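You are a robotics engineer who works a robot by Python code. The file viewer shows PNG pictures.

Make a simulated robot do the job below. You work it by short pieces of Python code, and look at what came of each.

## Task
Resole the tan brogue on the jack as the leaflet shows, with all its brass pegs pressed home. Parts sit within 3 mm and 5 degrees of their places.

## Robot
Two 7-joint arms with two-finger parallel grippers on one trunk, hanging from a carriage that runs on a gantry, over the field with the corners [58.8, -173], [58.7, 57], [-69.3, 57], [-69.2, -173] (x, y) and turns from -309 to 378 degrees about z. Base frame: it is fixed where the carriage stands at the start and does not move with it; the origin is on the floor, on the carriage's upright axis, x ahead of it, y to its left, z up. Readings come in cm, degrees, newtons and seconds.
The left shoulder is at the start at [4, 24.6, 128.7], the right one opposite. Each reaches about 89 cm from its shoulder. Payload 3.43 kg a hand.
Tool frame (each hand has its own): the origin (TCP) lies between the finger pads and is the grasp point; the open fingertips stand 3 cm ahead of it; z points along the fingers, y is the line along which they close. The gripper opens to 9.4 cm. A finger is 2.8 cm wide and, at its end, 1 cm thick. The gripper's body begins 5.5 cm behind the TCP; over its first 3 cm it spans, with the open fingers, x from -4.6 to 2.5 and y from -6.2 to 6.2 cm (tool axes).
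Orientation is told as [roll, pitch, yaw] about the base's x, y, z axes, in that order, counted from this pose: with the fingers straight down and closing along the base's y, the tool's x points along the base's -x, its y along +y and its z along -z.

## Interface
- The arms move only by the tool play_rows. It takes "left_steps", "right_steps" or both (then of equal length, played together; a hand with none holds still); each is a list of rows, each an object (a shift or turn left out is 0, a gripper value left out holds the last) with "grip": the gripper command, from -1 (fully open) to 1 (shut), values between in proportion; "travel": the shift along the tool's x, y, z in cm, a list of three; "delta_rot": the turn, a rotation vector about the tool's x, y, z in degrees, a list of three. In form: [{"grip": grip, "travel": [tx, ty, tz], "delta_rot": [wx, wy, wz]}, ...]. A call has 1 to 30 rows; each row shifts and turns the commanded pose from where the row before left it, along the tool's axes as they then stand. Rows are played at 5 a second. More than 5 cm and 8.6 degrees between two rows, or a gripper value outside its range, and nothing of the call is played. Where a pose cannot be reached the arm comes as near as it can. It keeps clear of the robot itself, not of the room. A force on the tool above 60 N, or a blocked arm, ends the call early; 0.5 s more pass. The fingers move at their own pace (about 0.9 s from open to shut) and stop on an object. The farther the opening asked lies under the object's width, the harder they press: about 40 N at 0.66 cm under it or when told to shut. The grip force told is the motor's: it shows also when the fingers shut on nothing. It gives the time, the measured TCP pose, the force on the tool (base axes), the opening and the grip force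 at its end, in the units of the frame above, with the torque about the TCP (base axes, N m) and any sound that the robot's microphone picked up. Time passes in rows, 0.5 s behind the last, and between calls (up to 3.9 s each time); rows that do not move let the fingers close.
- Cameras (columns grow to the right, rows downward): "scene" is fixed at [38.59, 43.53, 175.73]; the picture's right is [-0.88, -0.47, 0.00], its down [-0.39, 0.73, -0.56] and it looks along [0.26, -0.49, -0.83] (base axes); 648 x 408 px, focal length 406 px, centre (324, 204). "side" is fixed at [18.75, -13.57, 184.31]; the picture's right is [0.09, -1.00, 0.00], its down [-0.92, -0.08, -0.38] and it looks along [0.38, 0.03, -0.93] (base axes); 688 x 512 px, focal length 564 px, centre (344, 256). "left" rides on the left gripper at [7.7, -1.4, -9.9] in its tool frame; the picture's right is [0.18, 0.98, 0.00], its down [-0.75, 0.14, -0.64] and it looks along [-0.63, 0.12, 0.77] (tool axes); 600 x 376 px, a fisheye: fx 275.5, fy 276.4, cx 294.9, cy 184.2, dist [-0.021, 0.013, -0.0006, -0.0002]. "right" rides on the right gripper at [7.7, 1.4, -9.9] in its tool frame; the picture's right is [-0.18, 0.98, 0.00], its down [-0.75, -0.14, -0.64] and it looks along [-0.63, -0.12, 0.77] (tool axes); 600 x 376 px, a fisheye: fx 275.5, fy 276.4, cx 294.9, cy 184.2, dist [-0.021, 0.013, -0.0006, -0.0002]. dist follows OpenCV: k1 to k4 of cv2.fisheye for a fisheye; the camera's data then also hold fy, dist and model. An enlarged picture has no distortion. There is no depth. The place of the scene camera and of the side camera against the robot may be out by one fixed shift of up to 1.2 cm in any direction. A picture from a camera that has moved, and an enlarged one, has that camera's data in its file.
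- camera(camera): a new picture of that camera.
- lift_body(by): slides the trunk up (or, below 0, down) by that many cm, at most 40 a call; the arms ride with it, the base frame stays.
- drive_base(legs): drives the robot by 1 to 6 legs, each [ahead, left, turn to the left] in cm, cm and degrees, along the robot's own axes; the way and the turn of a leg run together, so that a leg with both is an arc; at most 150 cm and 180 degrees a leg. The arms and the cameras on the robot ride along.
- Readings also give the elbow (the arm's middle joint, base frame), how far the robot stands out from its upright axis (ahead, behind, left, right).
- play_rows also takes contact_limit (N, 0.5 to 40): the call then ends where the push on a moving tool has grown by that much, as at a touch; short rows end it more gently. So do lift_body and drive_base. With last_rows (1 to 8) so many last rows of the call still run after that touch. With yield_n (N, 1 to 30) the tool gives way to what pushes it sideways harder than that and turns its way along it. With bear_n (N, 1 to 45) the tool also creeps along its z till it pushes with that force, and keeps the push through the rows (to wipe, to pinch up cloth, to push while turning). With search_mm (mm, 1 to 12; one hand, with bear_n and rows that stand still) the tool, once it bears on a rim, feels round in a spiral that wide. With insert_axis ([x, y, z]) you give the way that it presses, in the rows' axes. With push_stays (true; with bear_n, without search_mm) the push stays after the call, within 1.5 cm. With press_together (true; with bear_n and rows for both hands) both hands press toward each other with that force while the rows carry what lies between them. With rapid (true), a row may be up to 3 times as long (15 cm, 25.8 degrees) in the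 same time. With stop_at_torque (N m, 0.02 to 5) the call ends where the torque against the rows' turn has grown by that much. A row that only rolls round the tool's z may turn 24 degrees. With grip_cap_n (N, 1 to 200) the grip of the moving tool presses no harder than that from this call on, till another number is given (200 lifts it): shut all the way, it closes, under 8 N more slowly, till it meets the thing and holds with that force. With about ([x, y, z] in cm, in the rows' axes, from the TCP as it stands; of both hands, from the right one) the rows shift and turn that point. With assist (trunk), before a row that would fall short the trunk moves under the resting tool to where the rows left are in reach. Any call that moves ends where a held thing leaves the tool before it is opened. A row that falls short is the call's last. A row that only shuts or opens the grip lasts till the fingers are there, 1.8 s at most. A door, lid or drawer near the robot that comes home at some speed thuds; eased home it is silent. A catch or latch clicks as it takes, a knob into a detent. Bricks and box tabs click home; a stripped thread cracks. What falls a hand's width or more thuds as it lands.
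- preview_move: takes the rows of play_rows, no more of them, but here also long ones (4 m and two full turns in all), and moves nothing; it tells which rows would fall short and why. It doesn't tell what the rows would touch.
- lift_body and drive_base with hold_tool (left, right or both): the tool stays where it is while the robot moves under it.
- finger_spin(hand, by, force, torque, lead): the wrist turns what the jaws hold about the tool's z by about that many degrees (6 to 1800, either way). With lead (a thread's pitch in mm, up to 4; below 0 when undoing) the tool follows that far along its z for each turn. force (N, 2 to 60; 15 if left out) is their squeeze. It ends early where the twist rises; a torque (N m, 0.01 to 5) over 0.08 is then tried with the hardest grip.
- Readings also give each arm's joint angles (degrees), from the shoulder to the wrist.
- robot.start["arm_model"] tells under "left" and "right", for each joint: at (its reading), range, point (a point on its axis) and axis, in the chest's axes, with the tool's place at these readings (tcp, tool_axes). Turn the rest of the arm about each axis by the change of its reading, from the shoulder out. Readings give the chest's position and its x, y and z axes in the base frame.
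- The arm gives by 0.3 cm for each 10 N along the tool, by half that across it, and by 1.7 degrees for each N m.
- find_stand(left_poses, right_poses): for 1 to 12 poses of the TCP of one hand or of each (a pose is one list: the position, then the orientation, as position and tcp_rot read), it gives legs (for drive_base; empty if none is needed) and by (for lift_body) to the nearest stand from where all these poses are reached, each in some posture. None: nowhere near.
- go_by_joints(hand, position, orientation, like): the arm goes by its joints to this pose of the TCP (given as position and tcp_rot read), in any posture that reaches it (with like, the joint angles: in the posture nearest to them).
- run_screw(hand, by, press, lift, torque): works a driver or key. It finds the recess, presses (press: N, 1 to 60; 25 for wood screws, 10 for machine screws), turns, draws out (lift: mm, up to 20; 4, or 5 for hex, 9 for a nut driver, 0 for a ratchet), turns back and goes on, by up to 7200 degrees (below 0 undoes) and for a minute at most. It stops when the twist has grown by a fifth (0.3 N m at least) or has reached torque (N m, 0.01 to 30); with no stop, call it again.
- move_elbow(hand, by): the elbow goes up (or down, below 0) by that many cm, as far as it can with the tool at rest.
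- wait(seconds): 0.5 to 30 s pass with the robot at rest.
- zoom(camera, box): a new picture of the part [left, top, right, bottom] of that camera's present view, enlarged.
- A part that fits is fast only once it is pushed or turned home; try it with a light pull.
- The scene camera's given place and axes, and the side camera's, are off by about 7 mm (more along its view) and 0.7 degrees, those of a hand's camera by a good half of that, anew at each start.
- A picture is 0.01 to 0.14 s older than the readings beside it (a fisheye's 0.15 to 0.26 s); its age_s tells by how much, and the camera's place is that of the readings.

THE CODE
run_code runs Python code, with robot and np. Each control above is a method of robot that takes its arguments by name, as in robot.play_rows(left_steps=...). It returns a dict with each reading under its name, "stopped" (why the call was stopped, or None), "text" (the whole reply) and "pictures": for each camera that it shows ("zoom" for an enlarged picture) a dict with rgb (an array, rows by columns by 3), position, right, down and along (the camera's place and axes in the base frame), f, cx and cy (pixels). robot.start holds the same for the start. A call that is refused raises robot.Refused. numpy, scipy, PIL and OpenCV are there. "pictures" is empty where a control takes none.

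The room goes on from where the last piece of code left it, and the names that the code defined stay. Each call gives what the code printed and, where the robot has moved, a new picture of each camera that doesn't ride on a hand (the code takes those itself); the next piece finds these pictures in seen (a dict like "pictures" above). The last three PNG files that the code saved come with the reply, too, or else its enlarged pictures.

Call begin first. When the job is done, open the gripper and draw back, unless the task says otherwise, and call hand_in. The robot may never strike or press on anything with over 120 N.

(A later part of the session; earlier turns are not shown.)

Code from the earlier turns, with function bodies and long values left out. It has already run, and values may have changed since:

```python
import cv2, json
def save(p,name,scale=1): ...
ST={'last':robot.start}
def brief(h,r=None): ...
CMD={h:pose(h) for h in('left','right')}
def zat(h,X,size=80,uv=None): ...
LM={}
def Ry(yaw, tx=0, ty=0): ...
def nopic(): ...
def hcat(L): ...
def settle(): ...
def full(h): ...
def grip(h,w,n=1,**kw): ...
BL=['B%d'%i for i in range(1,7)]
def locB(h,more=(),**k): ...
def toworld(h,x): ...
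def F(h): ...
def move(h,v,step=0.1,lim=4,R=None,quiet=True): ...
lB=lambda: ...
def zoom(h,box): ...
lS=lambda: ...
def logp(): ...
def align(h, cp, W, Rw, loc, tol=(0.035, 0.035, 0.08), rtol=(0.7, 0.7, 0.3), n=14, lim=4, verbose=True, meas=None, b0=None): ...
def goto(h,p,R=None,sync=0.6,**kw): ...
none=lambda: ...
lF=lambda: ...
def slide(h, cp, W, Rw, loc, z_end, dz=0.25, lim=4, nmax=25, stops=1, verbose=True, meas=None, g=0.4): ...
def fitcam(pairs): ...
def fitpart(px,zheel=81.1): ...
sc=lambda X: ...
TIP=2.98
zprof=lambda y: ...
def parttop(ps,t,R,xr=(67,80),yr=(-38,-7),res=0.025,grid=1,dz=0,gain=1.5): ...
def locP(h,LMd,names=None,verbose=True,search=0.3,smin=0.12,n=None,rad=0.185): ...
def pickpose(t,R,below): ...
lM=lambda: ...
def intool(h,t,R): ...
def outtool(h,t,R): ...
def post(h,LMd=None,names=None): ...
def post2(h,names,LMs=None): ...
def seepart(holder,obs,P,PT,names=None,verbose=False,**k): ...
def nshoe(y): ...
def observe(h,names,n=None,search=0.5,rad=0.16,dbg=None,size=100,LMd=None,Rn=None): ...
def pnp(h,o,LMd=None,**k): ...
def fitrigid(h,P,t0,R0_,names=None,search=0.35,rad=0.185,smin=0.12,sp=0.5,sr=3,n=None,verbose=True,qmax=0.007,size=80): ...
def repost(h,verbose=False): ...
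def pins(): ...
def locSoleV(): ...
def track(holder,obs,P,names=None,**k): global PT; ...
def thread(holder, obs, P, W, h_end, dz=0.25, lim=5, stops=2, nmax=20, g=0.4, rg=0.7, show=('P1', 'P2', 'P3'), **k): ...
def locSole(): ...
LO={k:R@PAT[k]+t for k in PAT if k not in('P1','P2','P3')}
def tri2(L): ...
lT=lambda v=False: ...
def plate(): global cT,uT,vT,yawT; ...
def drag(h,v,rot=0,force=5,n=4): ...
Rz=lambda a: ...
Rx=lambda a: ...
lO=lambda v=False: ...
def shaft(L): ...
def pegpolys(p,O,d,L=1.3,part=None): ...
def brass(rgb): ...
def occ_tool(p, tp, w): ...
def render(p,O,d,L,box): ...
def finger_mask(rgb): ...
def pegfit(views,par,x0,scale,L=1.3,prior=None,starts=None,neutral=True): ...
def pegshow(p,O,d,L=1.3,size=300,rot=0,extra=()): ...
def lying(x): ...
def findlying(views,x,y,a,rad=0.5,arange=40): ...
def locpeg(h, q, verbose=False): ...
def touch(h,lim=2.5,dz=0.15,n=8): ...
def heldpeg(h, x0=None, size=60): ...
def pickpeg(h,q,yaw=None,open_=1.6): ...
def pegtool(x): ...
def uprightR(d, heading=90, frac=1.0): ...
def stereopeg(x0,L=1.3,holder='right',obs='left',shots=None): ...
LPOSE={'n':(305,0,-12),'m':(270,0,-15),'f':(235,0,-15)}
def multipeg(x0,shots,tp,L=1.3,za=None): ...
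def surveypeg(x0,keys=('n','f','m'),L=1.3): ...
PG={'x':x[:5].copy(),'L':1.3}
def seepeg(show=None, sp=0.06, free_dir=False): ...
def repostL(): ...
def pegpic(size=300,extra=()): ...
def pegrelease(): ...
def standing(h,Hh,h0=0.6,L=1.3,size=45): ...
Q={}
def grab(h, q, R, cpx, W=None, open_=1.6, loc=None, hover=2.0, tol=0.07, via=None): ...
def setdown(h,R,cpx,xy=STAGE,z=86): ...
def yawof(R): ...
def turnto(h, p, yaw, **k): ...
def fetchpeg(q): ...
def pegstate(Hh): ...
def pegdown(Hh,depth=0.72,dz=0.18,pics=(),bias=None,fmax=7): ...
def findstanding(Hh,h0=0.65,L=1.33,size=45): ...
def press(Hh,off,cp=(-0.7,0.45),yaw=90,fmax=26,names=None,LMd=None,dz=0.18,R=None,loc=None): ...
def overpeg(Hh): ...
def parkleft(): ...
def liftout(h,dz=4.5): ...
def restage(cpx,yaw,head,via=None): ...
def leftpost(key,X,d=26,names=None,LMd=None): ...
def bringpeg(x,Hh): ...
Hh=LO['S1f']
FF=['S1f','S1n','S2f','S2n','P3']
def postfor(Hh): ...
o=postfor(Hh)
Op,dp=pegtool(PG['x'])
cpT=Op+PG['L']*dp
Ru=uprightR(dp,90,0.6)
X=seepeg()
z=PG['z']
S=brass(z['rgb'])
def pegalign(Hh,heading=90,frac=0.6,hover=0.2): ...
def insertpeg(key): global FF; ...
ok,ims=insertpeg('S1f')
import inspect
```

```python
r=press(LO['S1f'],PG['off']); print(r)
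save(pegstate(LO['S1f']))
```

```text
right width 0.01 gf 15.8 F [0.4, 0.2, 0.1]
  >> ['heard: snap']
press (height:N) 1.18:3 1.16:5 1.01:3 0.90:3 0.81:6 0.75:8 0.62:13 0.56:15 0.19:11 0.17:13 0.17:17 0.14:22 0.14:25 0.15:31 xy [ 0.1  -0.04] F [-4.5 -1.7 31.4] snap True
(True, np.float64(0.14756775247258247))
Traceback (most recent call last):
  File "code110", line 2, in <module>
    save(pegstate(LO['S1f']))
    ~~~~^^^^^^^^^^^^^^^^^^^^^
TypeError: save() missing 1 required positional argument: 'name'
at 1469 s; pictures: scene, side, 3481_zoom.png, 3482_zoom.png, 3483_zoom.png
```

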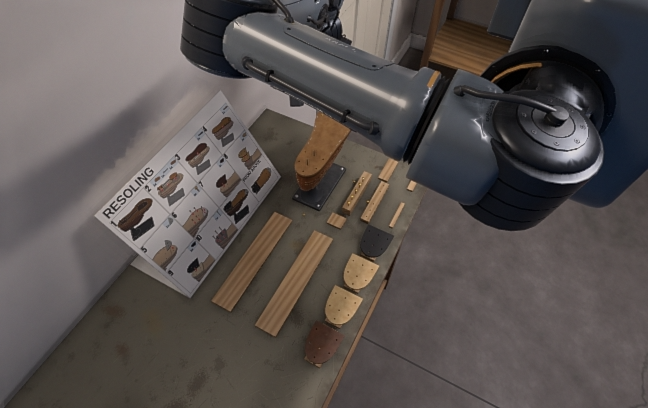

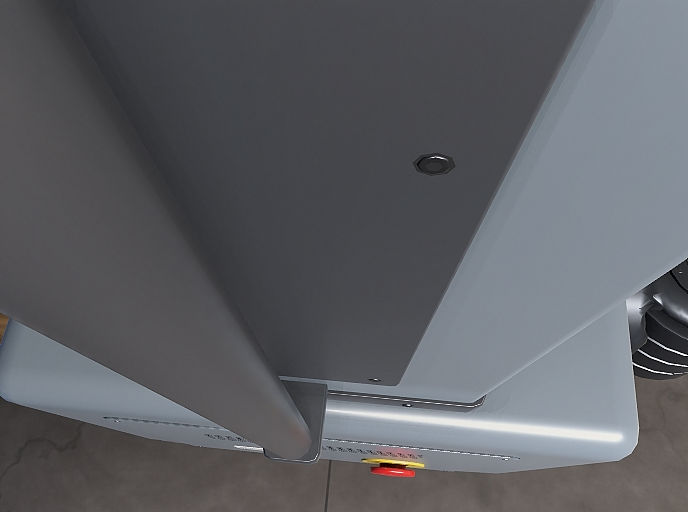

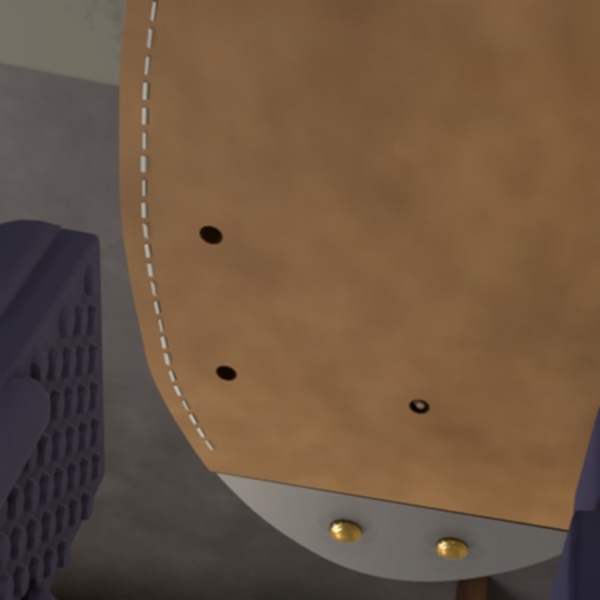

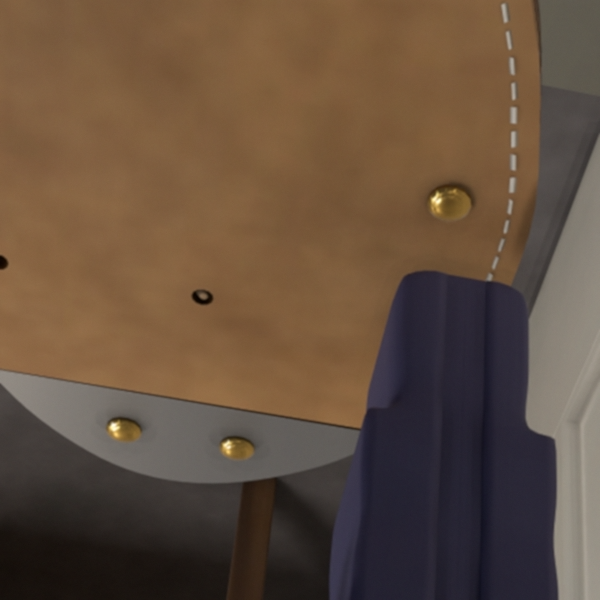

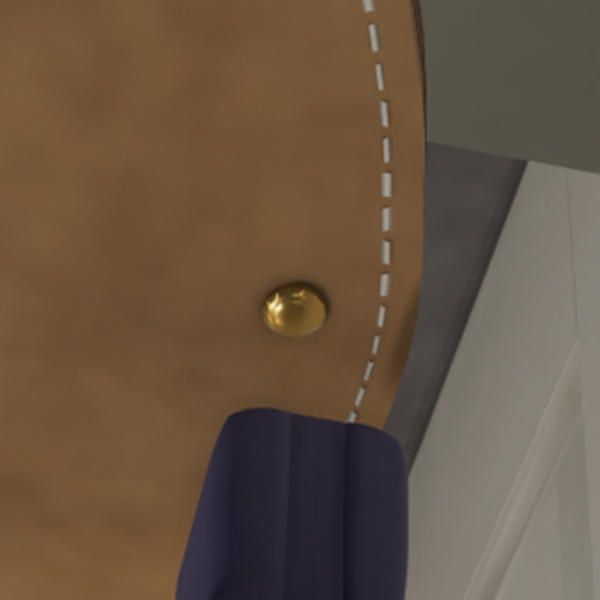

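```python
print(Q); print(BL)
nopic()
```

```text
{'B': array([ 61.831, -29.763,   5.595]), 'C': array([ 59.709, -25.399, 215.483]), 'D': array([ 58.494, -19.009, 225.198]), 'E': array([ 64.717, -23.673, -27.957])}
['B1', 'B2', 'B3', 'B4', 'B5', 'B6']
at 1469 s; pictures: none.png
```

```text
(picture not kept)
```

```python
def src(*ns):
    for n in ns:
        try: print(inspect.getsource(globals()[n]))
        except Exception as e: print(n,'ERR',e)
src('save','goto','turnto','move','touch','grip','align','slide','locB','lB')
nopic()
```

```text
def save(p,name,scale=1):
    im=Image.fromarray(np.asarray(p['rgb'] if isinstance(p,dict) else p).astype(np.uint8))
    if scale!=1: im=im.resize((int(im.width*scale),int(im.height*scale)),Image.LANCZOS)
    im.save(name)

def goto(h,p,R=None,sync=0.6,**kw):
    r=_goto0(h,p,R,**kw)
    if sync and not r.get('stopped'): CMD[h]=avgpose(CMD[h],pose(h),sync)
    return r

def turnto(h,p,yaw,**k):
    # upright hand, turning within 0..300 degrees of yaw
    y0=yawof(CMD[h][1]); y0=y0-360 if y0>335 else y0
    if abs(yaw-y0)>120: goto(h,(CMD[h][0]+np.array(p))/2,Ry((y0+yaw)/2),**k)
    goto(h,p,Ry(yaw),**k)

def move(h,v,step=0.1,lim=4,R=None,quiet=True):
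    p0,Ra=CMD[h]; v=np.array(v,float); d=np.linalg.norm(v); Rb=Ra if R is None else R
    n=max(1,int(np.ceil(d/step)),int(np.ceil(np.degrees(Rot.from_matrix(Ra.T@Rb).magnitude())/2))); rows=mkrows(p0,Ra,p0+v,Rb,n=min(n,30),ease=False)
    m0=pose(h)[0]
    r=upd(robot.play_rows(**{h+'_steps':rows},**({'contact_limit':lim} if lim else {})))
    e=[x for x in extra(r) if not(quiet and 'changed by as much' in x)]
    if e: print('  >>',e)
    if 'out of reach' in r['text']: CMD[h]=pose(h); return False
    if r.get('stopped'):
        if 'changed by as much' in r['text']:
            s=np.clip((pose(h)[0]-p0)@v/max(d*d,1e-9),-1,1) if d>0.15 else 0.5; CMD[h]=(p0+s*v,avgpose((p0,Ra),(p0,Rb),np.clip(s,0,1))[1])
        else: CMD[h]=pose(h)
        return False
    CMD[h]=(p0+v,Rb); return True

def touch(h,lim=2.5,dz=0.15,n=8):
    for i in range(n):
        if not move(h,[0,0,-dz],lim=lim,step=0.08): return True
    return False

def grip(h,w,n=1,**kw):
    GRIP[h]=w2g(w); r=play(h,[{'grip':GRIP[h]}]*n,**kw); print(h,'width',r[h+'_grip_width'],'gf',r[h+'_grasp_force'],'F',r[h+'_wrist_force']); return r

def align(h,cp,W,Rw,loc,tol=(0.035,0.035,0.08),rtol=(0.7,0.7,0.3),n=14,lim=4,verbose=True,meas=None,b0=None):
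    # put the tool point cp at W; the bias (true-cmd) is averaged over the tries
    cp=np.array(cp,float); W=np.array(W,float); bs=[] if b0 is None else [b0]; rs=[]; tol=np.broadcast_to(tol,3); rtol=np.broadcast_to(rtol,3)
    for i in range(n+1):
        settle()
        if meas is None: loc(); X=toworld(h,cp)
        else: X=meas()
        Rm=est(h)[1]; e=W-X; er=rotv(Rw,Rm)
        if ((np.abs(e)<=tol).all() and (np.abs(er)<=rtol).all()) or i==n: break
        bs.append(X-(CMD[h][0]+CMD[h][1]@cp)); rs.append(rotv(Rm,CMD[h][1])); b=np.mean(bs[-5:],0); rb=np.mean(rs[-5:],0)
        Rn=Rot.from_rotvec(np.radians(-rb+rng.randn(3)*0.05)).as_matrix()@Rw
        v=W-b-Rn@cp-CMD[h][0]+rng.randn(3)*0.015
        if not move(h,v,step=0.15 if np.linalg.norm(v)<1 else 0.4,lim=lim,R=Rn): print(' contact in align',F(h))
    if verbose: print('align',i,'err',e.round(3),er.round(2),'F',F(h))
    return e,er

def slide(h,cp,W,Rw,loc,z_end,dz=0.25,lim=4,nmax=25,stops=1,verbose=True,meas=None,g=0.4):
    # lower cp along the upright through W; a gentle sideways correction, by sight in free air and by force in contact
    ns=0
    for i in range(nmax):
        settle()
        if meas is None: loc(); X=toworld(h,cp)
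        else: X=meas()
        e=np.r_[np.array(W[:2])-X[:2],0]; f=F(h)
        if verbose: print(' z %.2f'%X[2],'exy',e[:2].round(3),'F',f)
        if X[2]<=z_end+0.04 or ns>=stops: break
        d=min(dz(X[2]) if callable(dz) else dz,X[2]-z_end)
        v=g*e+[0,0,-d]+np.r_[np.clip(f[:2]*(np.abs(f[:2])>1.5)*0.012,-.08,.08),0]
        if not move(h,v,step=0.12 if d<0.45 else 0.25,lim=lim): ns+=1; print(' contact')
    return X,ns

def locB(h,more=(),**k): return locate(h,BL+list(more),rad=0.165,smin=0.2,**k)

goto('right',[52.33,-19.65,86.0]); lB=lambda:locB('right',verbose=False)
at 1469 s; pictures: none.png
```

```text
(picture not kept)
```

```python
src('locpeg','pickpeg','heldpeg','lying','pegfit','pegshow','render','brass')
nopic()
```

```text
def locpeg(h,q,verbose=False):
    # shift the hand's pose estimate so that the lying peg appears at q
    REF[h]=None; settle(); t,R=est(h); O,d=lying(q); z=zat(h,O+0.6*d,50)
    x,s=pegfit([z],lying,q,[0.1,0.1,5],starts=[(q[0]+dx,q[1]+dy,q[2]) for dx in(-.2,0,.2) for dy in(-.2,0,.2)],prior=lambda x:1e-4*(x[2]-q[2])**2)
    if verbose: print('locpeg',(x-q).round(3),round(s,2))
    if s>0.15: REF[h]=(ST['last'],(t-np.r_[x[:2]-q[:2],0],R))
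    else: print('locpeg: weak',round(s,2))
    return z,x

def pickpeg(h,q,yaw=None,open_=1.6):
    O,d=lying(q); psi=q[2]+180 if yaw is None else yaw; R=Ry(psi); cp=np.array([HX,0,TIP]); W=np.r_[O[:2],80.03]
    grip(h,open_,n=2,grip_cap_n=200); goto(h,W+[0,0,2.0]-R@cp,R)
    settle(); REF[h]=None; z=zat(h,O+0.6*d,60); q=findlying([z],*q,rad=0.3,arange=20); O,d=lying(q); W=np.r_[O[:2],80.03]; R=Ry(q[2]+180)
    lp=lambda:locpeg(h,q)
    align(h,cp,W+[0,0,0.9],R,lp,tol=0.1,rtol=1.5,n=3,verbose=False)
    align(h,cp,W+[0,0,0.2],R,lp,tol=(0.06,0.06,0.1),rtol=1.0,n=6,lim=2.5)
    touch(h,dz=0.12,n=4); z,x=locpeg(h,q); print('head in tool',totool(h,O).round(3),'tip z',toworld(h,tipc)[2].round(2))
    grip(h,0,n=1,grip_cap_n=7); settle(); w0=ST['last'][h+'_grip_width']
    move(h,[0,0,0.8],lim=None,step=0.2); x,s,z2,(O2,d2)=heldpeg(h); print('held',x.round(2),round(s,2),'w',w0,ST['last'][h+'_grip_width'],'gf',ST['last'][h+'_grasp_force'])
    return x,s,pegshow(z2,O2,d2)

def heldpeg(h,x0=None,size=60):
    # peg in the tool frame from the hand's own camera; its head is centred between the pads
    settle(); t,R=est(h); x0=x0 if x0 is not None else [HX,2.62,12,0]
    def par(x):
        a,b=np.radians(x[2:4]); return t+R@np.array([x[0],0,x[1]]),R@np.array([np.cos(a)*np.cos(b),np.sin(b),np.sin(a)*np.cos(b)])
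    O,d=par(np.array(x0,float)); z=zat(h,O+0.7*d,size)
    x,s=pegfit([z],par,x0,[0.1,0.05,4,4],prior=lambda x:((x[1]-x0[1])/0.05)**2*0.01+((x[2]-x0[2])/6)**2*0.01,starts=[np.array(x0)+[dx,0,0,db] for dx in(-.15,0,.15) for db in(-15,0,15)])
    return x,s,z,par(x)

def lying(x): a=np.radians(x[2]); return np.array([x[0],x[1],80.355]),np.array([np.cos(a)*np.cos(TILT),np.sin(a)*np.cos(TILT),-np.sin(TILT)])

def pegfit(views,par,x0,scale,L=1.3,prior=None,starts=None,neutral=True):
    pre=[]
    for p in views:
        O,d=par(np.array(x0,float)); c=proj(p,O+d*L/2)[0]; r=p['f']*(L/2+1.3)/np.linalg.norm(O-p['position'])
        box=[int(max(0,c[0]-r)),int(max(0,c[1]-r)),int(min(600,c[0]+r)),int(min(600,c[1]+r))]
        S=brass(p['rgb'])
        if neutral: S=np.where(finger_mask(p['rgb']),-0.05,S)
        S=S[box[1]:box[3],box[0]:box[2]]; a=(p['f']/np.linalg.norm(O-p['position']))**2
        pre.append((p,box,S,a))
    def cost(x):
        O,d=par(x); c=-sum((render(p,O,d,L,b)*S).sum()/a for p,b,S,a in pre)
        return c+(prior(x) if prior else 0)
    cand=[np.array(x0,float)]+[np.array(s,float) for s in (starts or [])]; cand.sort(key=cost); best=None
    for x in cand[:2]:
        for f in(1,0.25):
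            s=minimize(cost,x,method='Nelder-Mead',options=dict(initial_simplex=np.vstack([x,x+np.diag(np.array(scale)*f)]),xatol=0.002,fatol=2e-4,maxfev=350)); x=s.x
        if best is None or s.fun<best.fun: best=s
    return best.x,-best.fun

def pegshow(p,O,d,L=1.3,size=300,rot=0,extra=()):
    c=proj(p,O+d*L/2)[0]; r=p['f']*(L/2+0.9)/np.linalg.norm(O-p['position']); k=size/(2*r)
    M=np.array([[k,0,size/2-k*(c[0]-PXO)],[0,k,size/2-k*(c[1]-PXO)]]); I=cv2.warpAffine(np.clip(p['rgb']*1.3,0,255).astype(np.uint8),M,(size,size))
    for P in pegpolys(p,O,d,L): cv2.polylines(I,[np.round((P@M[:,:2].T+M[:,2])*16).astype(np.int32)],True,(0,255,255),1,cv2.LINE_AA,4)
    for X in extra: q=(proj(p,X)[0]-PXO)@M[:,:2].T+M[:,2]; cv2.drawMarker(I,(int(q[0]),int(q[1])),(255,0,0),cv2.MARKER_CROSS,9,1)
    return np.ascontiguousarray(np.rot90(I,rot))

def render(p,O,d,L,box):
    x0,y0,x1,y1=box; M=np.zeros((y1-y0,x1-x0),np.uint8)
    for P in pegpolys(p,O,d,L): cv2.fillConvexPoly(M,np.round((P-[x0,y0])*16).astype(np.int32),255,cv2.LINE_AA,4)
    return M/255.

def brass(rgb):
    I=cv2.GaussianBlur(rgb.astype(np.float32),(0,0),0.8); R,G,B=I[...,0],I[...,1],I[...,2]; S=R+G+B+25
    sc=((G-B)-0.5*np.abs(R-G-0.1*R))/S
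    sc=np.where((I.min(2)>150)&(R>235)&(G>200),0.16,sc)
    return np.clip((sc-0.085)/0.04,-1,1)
at 1469 s; pictures: none.png
```

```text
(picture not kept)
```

```python
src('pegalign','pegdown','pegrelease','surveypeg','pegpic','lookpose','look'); print(LPOSE); print({k:LM[k].round(2) for k in LM})
nopic()
```

```text
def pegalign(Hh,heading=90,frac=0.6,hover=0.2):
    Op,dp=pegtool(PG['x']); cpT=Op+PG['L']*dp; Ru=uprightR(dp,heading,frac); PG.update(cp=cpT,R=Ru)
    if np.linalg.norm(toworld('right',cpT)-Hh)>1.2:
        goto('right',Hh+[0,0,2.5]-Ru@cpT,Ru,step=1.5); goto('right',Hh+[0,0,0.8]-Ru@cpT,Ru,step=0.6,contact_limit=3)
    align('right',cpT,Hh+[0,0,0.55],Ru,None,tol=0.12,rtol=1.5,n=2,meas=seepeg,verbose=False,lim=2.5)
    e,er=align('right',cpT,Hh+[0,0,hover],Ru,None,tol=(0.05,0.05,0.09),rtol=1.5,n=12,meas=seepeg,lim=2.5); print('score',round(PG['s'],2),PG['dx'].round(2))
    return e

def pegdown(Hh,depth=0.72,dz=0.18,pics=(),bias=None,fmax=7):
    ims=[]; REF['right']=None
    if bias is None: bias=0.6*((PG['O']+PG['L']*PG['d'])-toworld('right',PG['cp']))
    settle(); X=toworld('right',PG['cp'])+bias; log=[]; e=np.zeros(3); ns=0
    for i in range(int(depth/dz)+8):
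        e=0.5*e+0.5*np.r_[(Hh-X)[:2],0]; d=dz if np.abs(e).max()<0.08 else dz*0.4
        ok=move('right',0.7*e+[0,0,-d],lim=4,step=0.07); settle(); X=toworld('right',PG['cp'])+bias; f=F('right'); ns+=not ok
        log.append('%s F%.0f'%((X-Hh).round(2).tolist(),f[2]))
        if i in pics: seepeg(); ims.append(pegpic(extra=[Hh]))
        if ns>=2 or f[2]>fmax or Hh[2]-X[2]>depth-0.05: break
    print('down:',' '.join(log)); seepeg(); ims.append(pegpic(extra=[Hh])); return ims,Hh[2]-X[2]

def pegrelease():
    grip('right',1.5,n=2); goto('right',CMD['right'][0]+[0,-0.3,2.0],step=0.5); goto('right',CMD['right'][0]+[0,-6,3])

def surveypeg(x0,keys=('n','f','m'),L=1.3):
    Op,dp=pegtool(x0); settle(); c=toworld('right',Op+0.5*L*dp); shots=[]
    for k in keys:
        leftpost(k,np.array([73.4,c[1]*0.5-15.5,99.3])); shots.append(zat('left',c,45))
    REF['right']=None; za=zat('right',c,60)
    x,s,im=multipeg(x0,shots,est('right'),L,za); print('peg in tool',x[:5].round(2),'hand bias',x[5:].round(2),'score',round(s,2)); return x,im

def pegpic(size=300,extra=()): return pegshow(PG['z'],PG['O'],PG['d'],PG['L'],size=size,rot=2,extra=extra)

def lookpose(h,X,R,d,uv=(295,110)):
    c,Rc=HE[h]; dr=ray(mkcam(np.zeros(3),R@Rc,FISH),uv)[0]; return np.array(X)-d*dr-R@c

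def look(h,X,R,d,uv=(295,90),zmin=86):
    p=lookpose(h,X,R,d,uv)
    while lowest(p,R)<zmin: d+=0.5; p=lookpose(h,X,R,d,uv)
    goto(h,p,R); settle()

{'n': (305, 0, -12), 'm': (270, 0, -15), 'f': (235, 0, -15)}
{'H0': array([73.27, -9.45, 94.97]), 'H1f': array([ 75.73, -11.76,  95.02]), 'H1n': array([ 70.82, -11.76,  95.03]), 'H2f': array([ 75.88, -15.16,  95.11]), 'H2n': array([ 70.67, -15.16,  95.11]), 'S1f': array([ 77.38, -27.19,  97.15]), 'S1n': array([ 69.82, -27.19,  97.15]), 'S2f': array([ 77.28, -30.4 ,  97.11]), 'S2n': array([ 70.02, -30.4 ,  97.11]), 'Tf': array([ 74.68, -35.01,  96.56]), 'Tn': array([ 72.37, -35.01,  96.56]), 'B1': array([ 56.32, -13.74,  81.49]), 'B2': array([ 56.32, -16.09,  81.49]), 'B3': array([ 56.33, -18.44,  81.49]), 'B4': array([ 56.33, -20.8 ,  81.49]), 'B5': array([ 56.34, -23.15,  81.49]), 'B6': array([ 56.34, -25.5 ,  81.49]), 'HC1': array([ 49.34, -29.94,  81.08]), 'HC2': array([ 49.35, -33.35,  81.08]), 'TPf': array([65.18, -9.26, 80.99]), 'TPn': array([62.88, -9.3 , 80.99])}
at 1469 s; pictures: none.png
```

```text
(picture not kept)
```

```python
parkleft()
goto('right',CMD['right'][0]+[0,0,3]); grip('right',3.0,n=2,grip_cap_n=200)
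goto('right',[60,-26,104],Ry(90)); goto('right',[59.15,-22,92],Ry(45)); goto('right',[59.15,-19.9,88.5],Ry(0))
settle(); o=locB('right'); 
z=zat('right',np.r_[58.5,-19.3,80.3],110); q=findlying([z],*Q['D'],rad=0.3,arange=20)
save(hcat([cv2.resize(z['rgb'],(500,500)),pegshow(z,*lying(q),size=500)]),'a.png'); save(full('right'),'b.png')
```

```text
right width 3.02 gf 0.0 F [-0.3, 0.2, 0.5]
locate right 6 true-cmd [-0.081 -0.094  0.085] [-0.04 -0.03  0.23] maxerr mrad 0.17
peg at [ 58.469 -18.977 228.203] score 0.279
at 1481 s; pictures: scene, side, a.png, b.png
```

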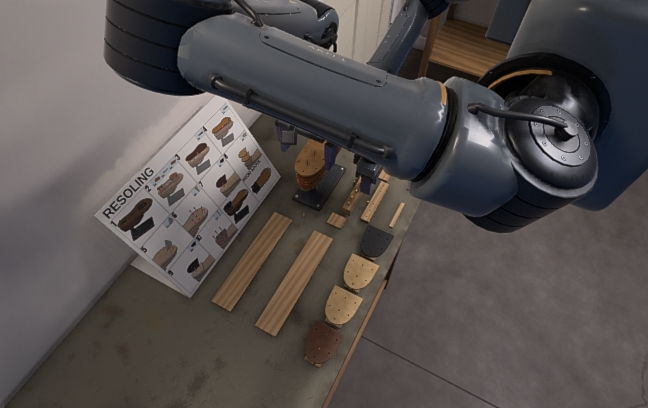

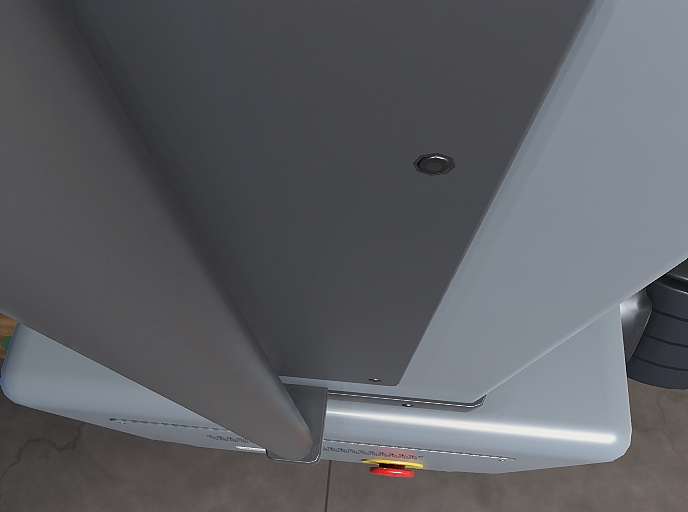

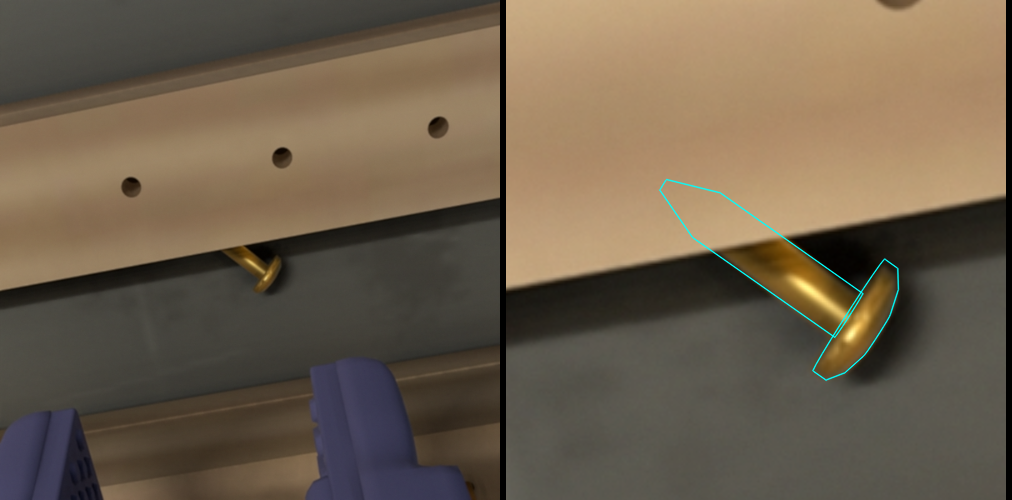

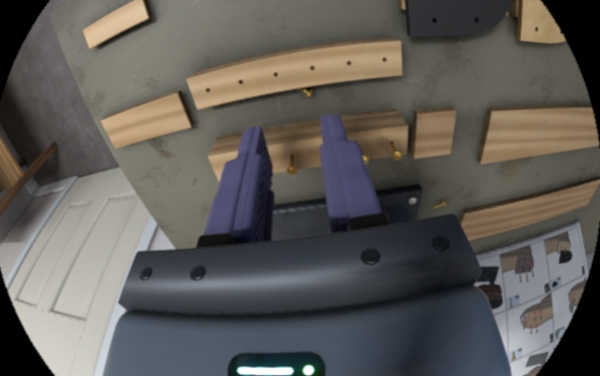

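```python
Q['D']=q
ok=grab('right',Q['D'],Ry(0),0.0,W=[59.15,-19.85,80.03],open_=3.2,loc=lB,hover=3.1,tol=0.05); print(ok)
z=zat('right',toworld('right',[0,0,2.6]),90); save(z,'a.png')
```

```text
right width 3.19 gf 0.0 F [0.1, 0.1, 0.1]
align 1 err [0.026 0.035 0.054] [ 0.17  0.1  -0.18] F [-0.1 -0.7  0. ]
down at [ 59.21 -19.92  79.95]
right width 0.63 gf 10.0 F [0.1, -0.4, -0.4]
w 0.63 gf 9.5
True
at 1509 s; pictures: scene, side, a.png
```

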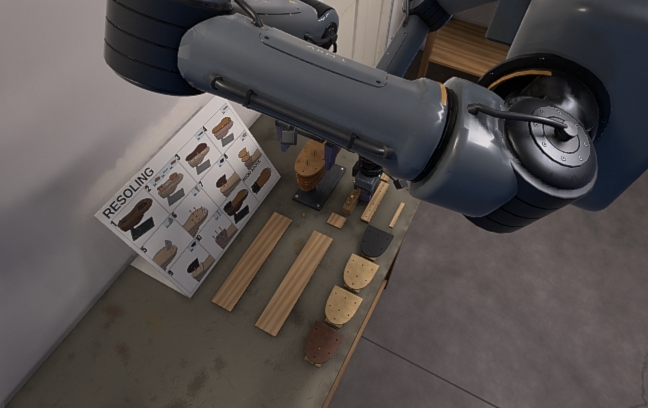

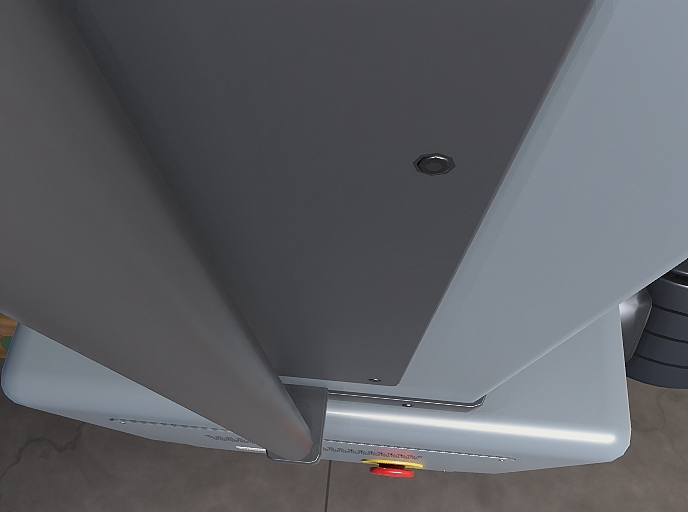

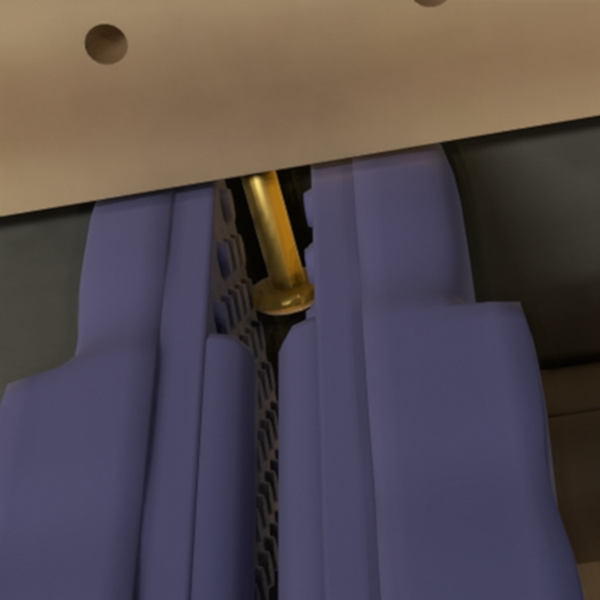

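```python
liftout('right')
x,s,z2,(O2,d2)=heldpeg('right',[0.25,2.62,12,0]); print(x,s); im0=pegshow(z2,O2,d2,size=240)
goto('right',CMD['right'][0]+[0,0,2],step=1)
q,im=restage(x[0],90,270); save(hcat([im0,im]),'a.png')
```

```text
[ 0.277  2.624 13.527 -5.978] 0.2966664322114075
right width 1.69 gf 0.1 F [0.2, -0.6, 0.0]
peg at [ 53.054 -25.923 271.829] score 0.461
at 1528 s; pictures: scene, side, a.png
```

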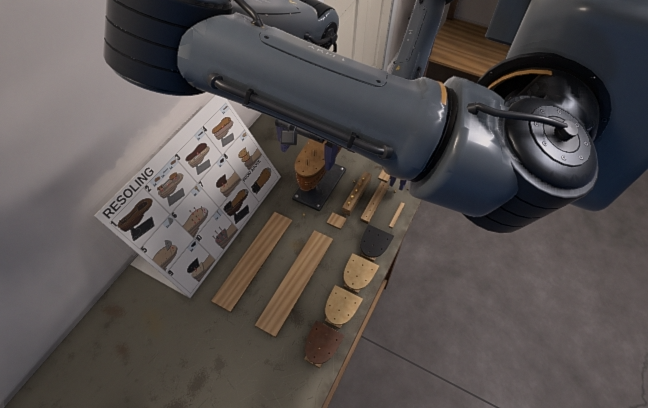

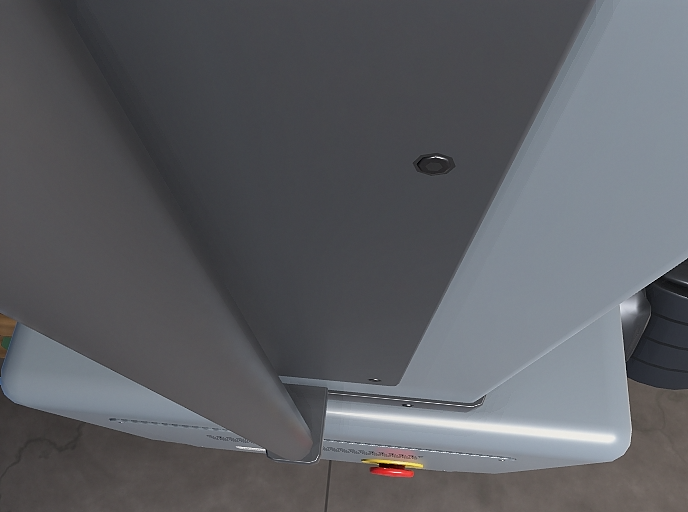

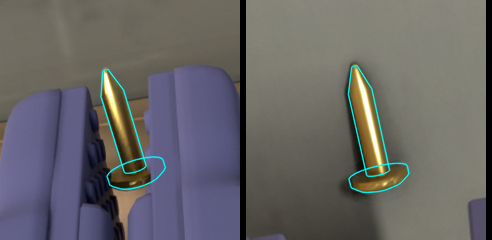

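```python
x,s,im=fetchpeg(q); print(x,s)
if s>0.2:
    im2=bringpeg(x,LO['S1n']); postfor(LO['S1n']); save(hcat([cv2.resize(im,(240,240)),im2]),'a.png')
else: save(im,'a.png')
```

```text
right width 1.62 gf 0.0 F [0.2, 0.0, -0.1]
peg at [ 53.086 -25.77  272.241] score 0.43
align 3 err [ 0.003 -0.009 -0.037] [ 0.1  -0.09 -0.09] F [-0.5 -0.1  0.2]
head in tool [1.085 0.051 2.508] tip z 79.88
right width 0.64 gf 7.4 F [0.7, -1.1, 0.3]
held [  1.02   2.62  15.63 -17.48] 0.4 w 0.64 0.64 gf 7.7
[  1.019   2.616  15.629 -17.481] 0.3971823277714503
peg in tool [  1.06   2.34  16.14 -12.66  -0.03] hand bias [ 0.1   0.03 -0.06] score 0.48
at 1572 s; pictures: scene, side, a.png
```

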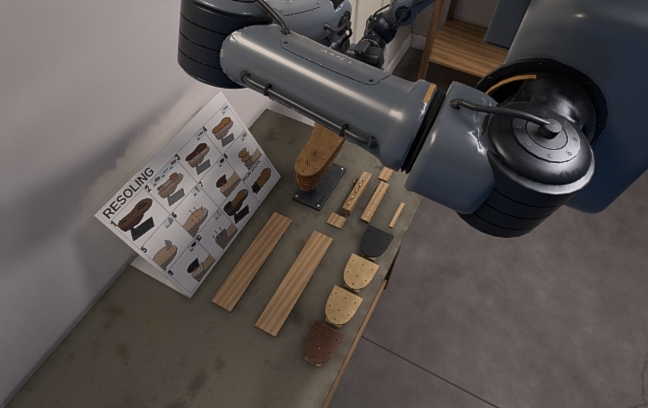

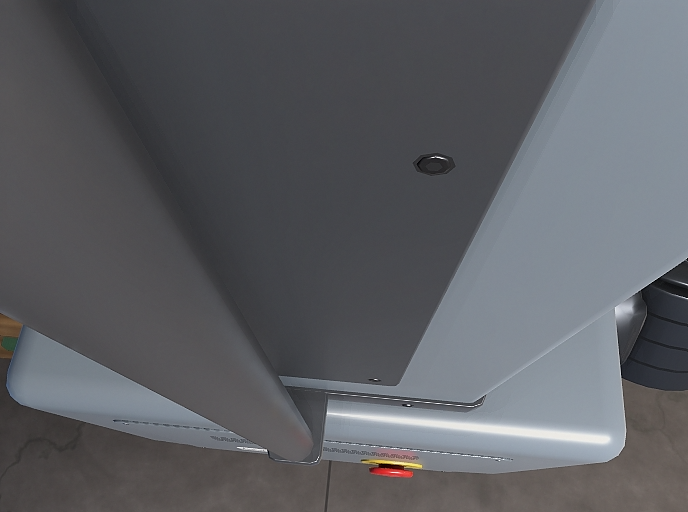

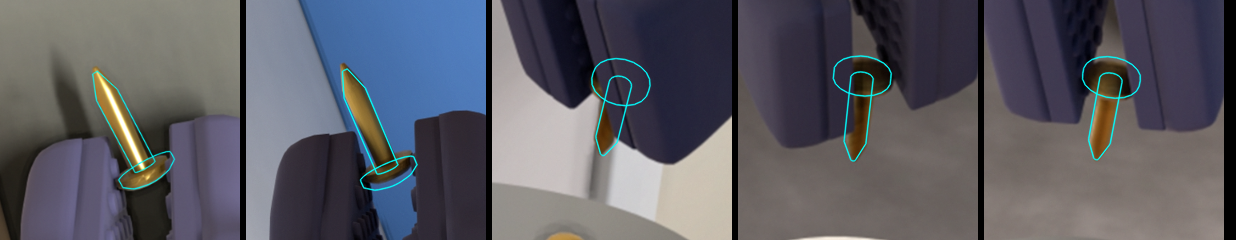

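```python
ok,ims=insertpeg('S1n'); print(ok); save(hcat(ims),'a.png')
```

```text
align 2 err [-0.017 -0.042 -0.086] [-0.2   0.14  0.03] F [ 0.2 -0.6  0.7]
score 0.24 [ 0.03  0.03 -0.04]
down: [-0.02, -0.04, 0.14] F-0 [0.05, 0.0, -0.08] F-1 [-0.02, 0.01, -0.26] F0 [-0.06, -0.02, -0.46] F4 [0.04, -0.02, -0.6] F5 [0.11, 0.06, -0.76] F5
right width 1.52 gf 0.1 F [-1.0, -0.3, -0.1]
right width 4.01 gf 0.0 F [0.4, -0.6, -0.2]
head offset [0.06 0.14 0.8 ] score 0.66
True
at 1599 s; pictures: scene, side, a.png
```

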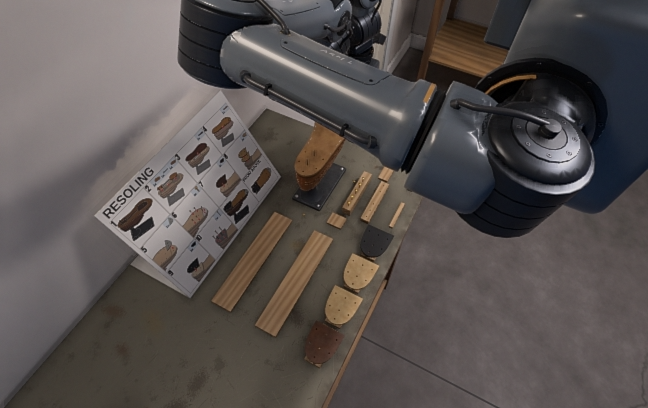

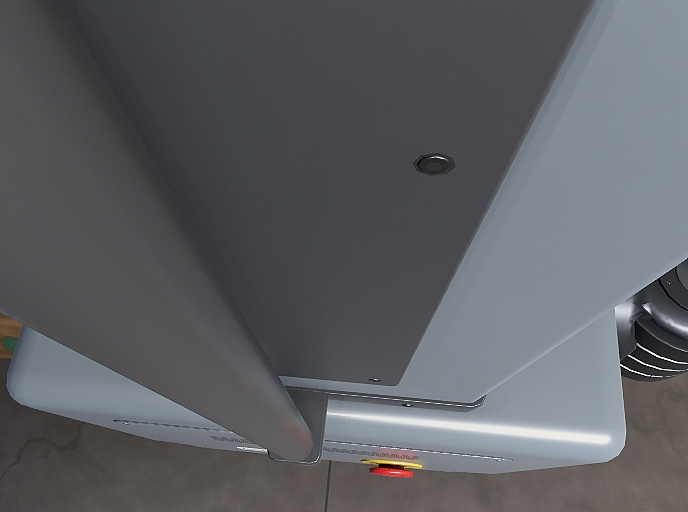

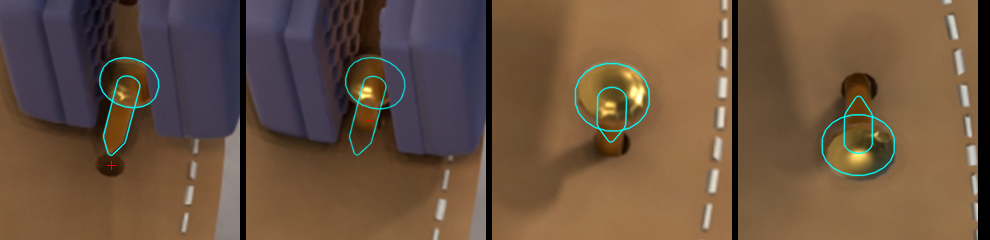

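```python
r=press(LO['S1n'],PG['off']); print(r)
save(pegstate(LO['S1n']),'a.png')
```

```text
right width 0.0 gf 20.3 F [0.2, 0.7, -0.1]
  >> ['heard: snap']
press (height:N) 1.14:2 1.12:5 0.95:4 0.85:6 0.74:9 0.67:12 0.60:14 0.31:11 0.19:13 0.19:17 0.20:21 0.18:26 0.14:32 xy [ 0.1 -0.1] F [-5.  -1.1 32.3] snap True
(True, np.float64(0.14004844497269175))
at 1630 s; pictures: scene, side, a.png
```

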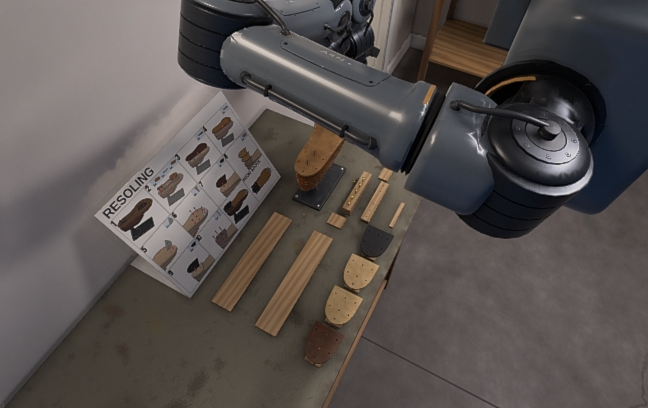

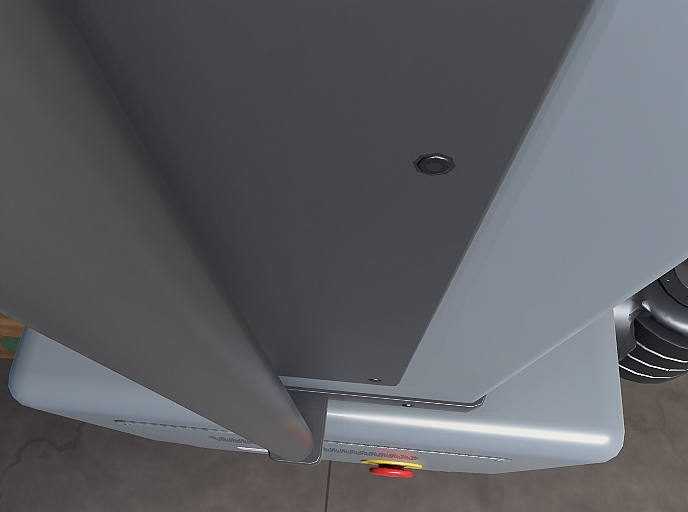

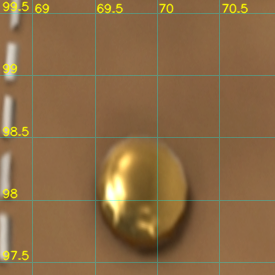

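```python
parkleft()
goto('right',CMD['right'][0]+[0,0,3]); grip('right',2.4,n=2,grip_cap_n=200)
goto('right',[61,-26,104],Ry(90)); goto('right',[60.5,-24,95],Ry(45)); goto('right',[61.5,-24.5,91.5],Ry(0))
settle(); o=locB('right'); 
z=zat('right',np.r_[65.2,-24,80.3],70); q=findlying([z],*Q['E'],rad=0.3,arange=20)
save(hcat([cv2.resize(z['rgb'],(500,500)),pegshow(z,*lying(q),size=500)]),'a.png'); save(full('right'),'b.png')
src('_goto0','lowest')
```

```text
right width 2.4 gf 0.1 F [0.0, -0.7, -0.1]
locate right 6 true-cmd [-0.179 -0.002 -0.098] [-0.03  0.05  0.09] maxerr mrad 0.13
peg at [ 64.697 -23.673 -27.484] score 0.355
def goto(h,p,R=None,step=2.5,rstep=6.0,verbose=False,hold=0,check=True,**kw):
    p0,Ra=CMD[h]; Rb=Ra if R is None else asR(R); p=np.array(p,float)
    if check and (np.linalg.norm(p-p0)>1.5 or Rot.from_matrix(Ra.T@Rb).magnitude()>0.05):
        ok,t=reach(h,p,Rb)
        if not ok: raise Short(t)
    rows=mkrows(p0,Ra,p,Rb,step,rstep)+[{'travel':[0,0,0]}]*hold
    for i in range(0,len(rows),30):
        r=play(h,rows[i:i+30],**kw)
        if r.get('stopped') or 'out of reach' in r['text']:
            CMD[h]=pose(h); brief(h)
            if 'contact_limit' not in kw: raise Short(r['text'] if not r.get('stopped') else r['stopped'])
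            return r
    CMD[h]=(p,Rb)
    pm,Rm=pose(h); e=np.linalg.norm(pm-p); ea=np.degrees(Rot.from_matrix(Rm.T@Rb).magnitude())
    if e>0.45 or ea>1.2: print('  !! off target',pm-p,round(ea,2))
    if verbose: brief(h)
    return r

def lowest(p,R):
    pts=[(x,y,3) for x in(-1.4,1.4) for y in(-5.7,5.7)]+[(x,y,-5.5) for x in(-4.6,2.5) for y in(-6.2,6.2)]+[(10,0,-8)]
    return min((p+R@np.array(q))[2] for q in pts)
at 1640 s; pictures: scene, side, a.png, b.png
```

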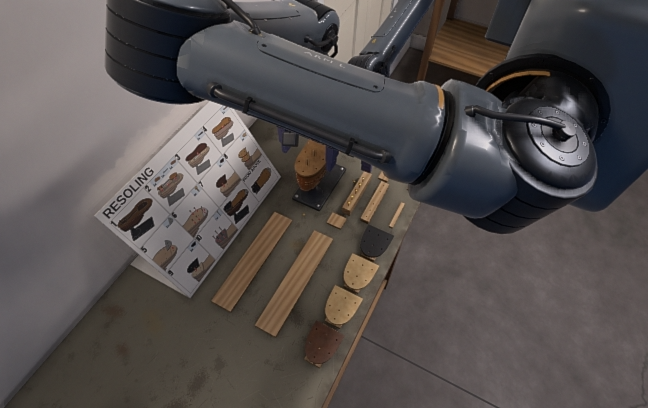

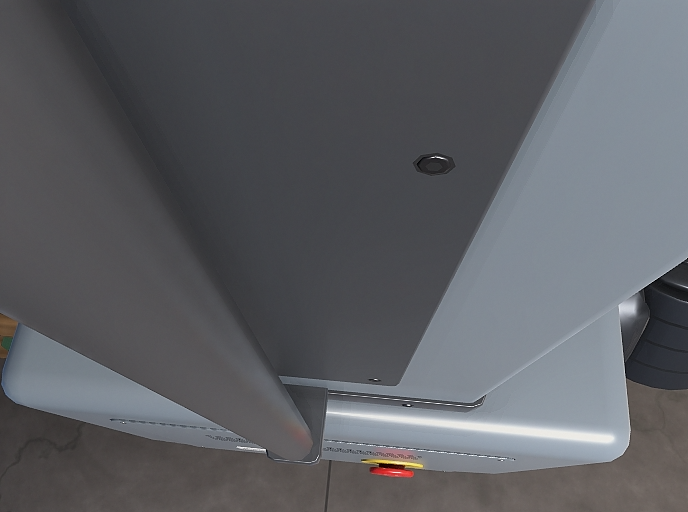

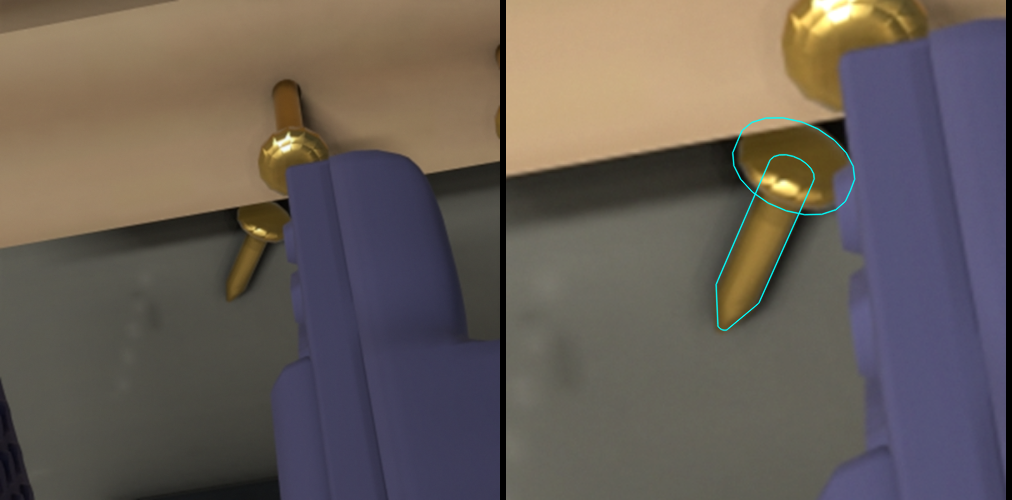

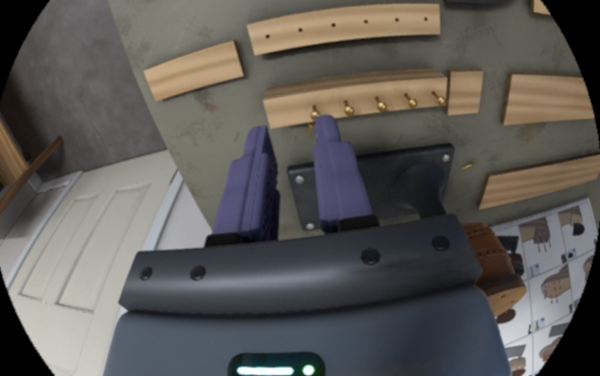

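```python
Q['E']=q
def grabtilt(h,q,R,cpx=1.0,dW=(0,0),open_=2.2,back=6,bias=np.zeros(3)):
    O,d=lying(q); cp=np.array([cpx,0,TIP]); low=np.array([1.3,0,TIP]); hz=(R@(cp-low))[2]
    W=np.r_[O[:2]+np.array(dW),80.0+hz]-bias; a=-R[:,2]
    grip(h,open_,n=2,grip_cap_n=200)
    for b,st in((back,1.0),(3.0,0.6),(0.6,0.4)):
        r=goto(h,W+b*a-R@cp,R,step=st,contact_limit=3)
        if r.get('stopped'): print('stopped at',toworld(h,cp)); return False
    settle(); print('at',toworld(h,cp).round(2),'want',(W+0.6*a).round(2))
    for i in range(8):
        settle(); X=toworld(h,cp); s=(X[2]-W[2])/a[2]; e=W+s*a-X
        if not move(h,0.5*e-0.15*a,lim=2.5,step=0.08): break
    settle(); print('down at',toworld(h,cp).round(2),'want',W.round(2),F(h))
    grip(h,0,n=1,grip_cap_n=7); settle(); move(h,0.6*a,lim=4,step=0.2); settle()
    w=ST['last'][h+'_grip_width']; print('w',w,'gf',ST['last'][h+'_grasp_force']); return w>0.2
RE=Ry(0,0,-15)
ok=grabtilt('right',q,RE,0.9,dW=(0.0,-0.1),bias=np.array([-0.1,0,0])); print(ok)
z=zat('right',toworld('right',[0,0,2.6]),90); save(z,'a.png')
```

```text
right width 2.21 gf 0.0 F [0.1, -0.1, -0.6]
at [ 64.56 -23.82  80.59] want [ 64.64 -23.77  80.68]
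down at [ 64.76 -23.87  80.15] want [ 64.8  -23.77  80.1 ] [-0.1 -0.7 -0.7]
right width 0.57 gf 23.1 F [-0.3, 0.1, 2.0]
w 0.62 gf 10.0
True
at 1659 s; pictures: scene, side, a.png
```

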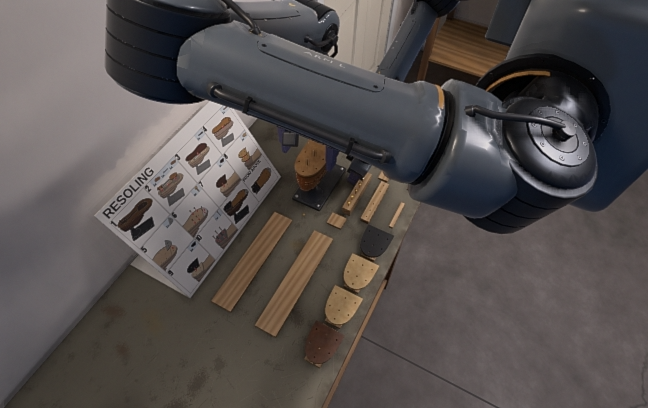

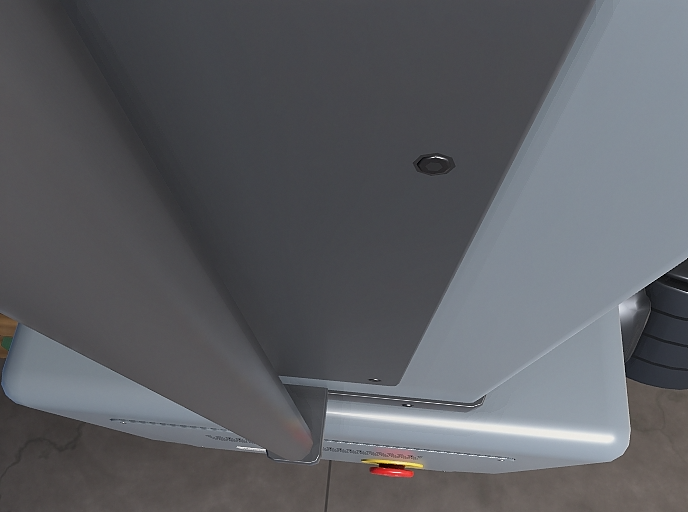

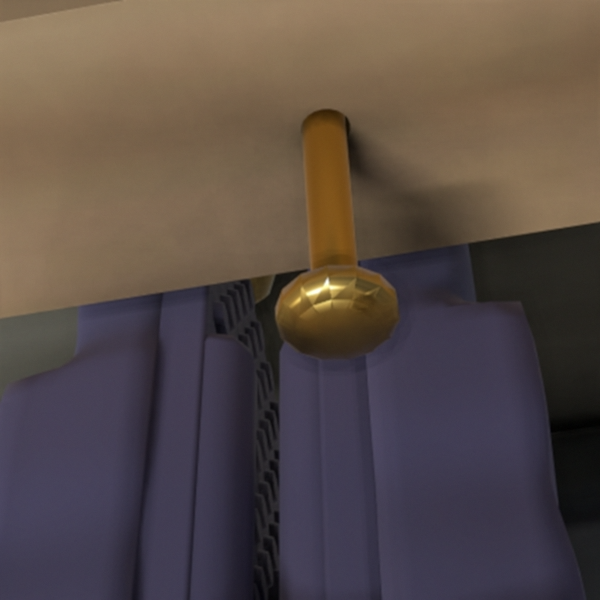

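```python
a=-RE[:,2]
for i in range(4): 
    if not move('right',1.5*a,lim=5,step=0.3): print('rub',F('right'))
settle(); z=zat('right',toworld('right',[0.3,0,2.8]),70); save(z,'a.png'); brief('right')
```

```text
right pos [63.27, -23.84, 89.7] rot [-0.3, -15.0, 0.1] F [0.7, -0.4, -0.7] T [-0.03, 0.02, 0.01] w 0.62 gf 9.2 q [57.8, 32.2, -111.0, 107.1, -51.5, -50.6, 154.3] stop None
at 1665 s; pictures: scene, side, a.png
```

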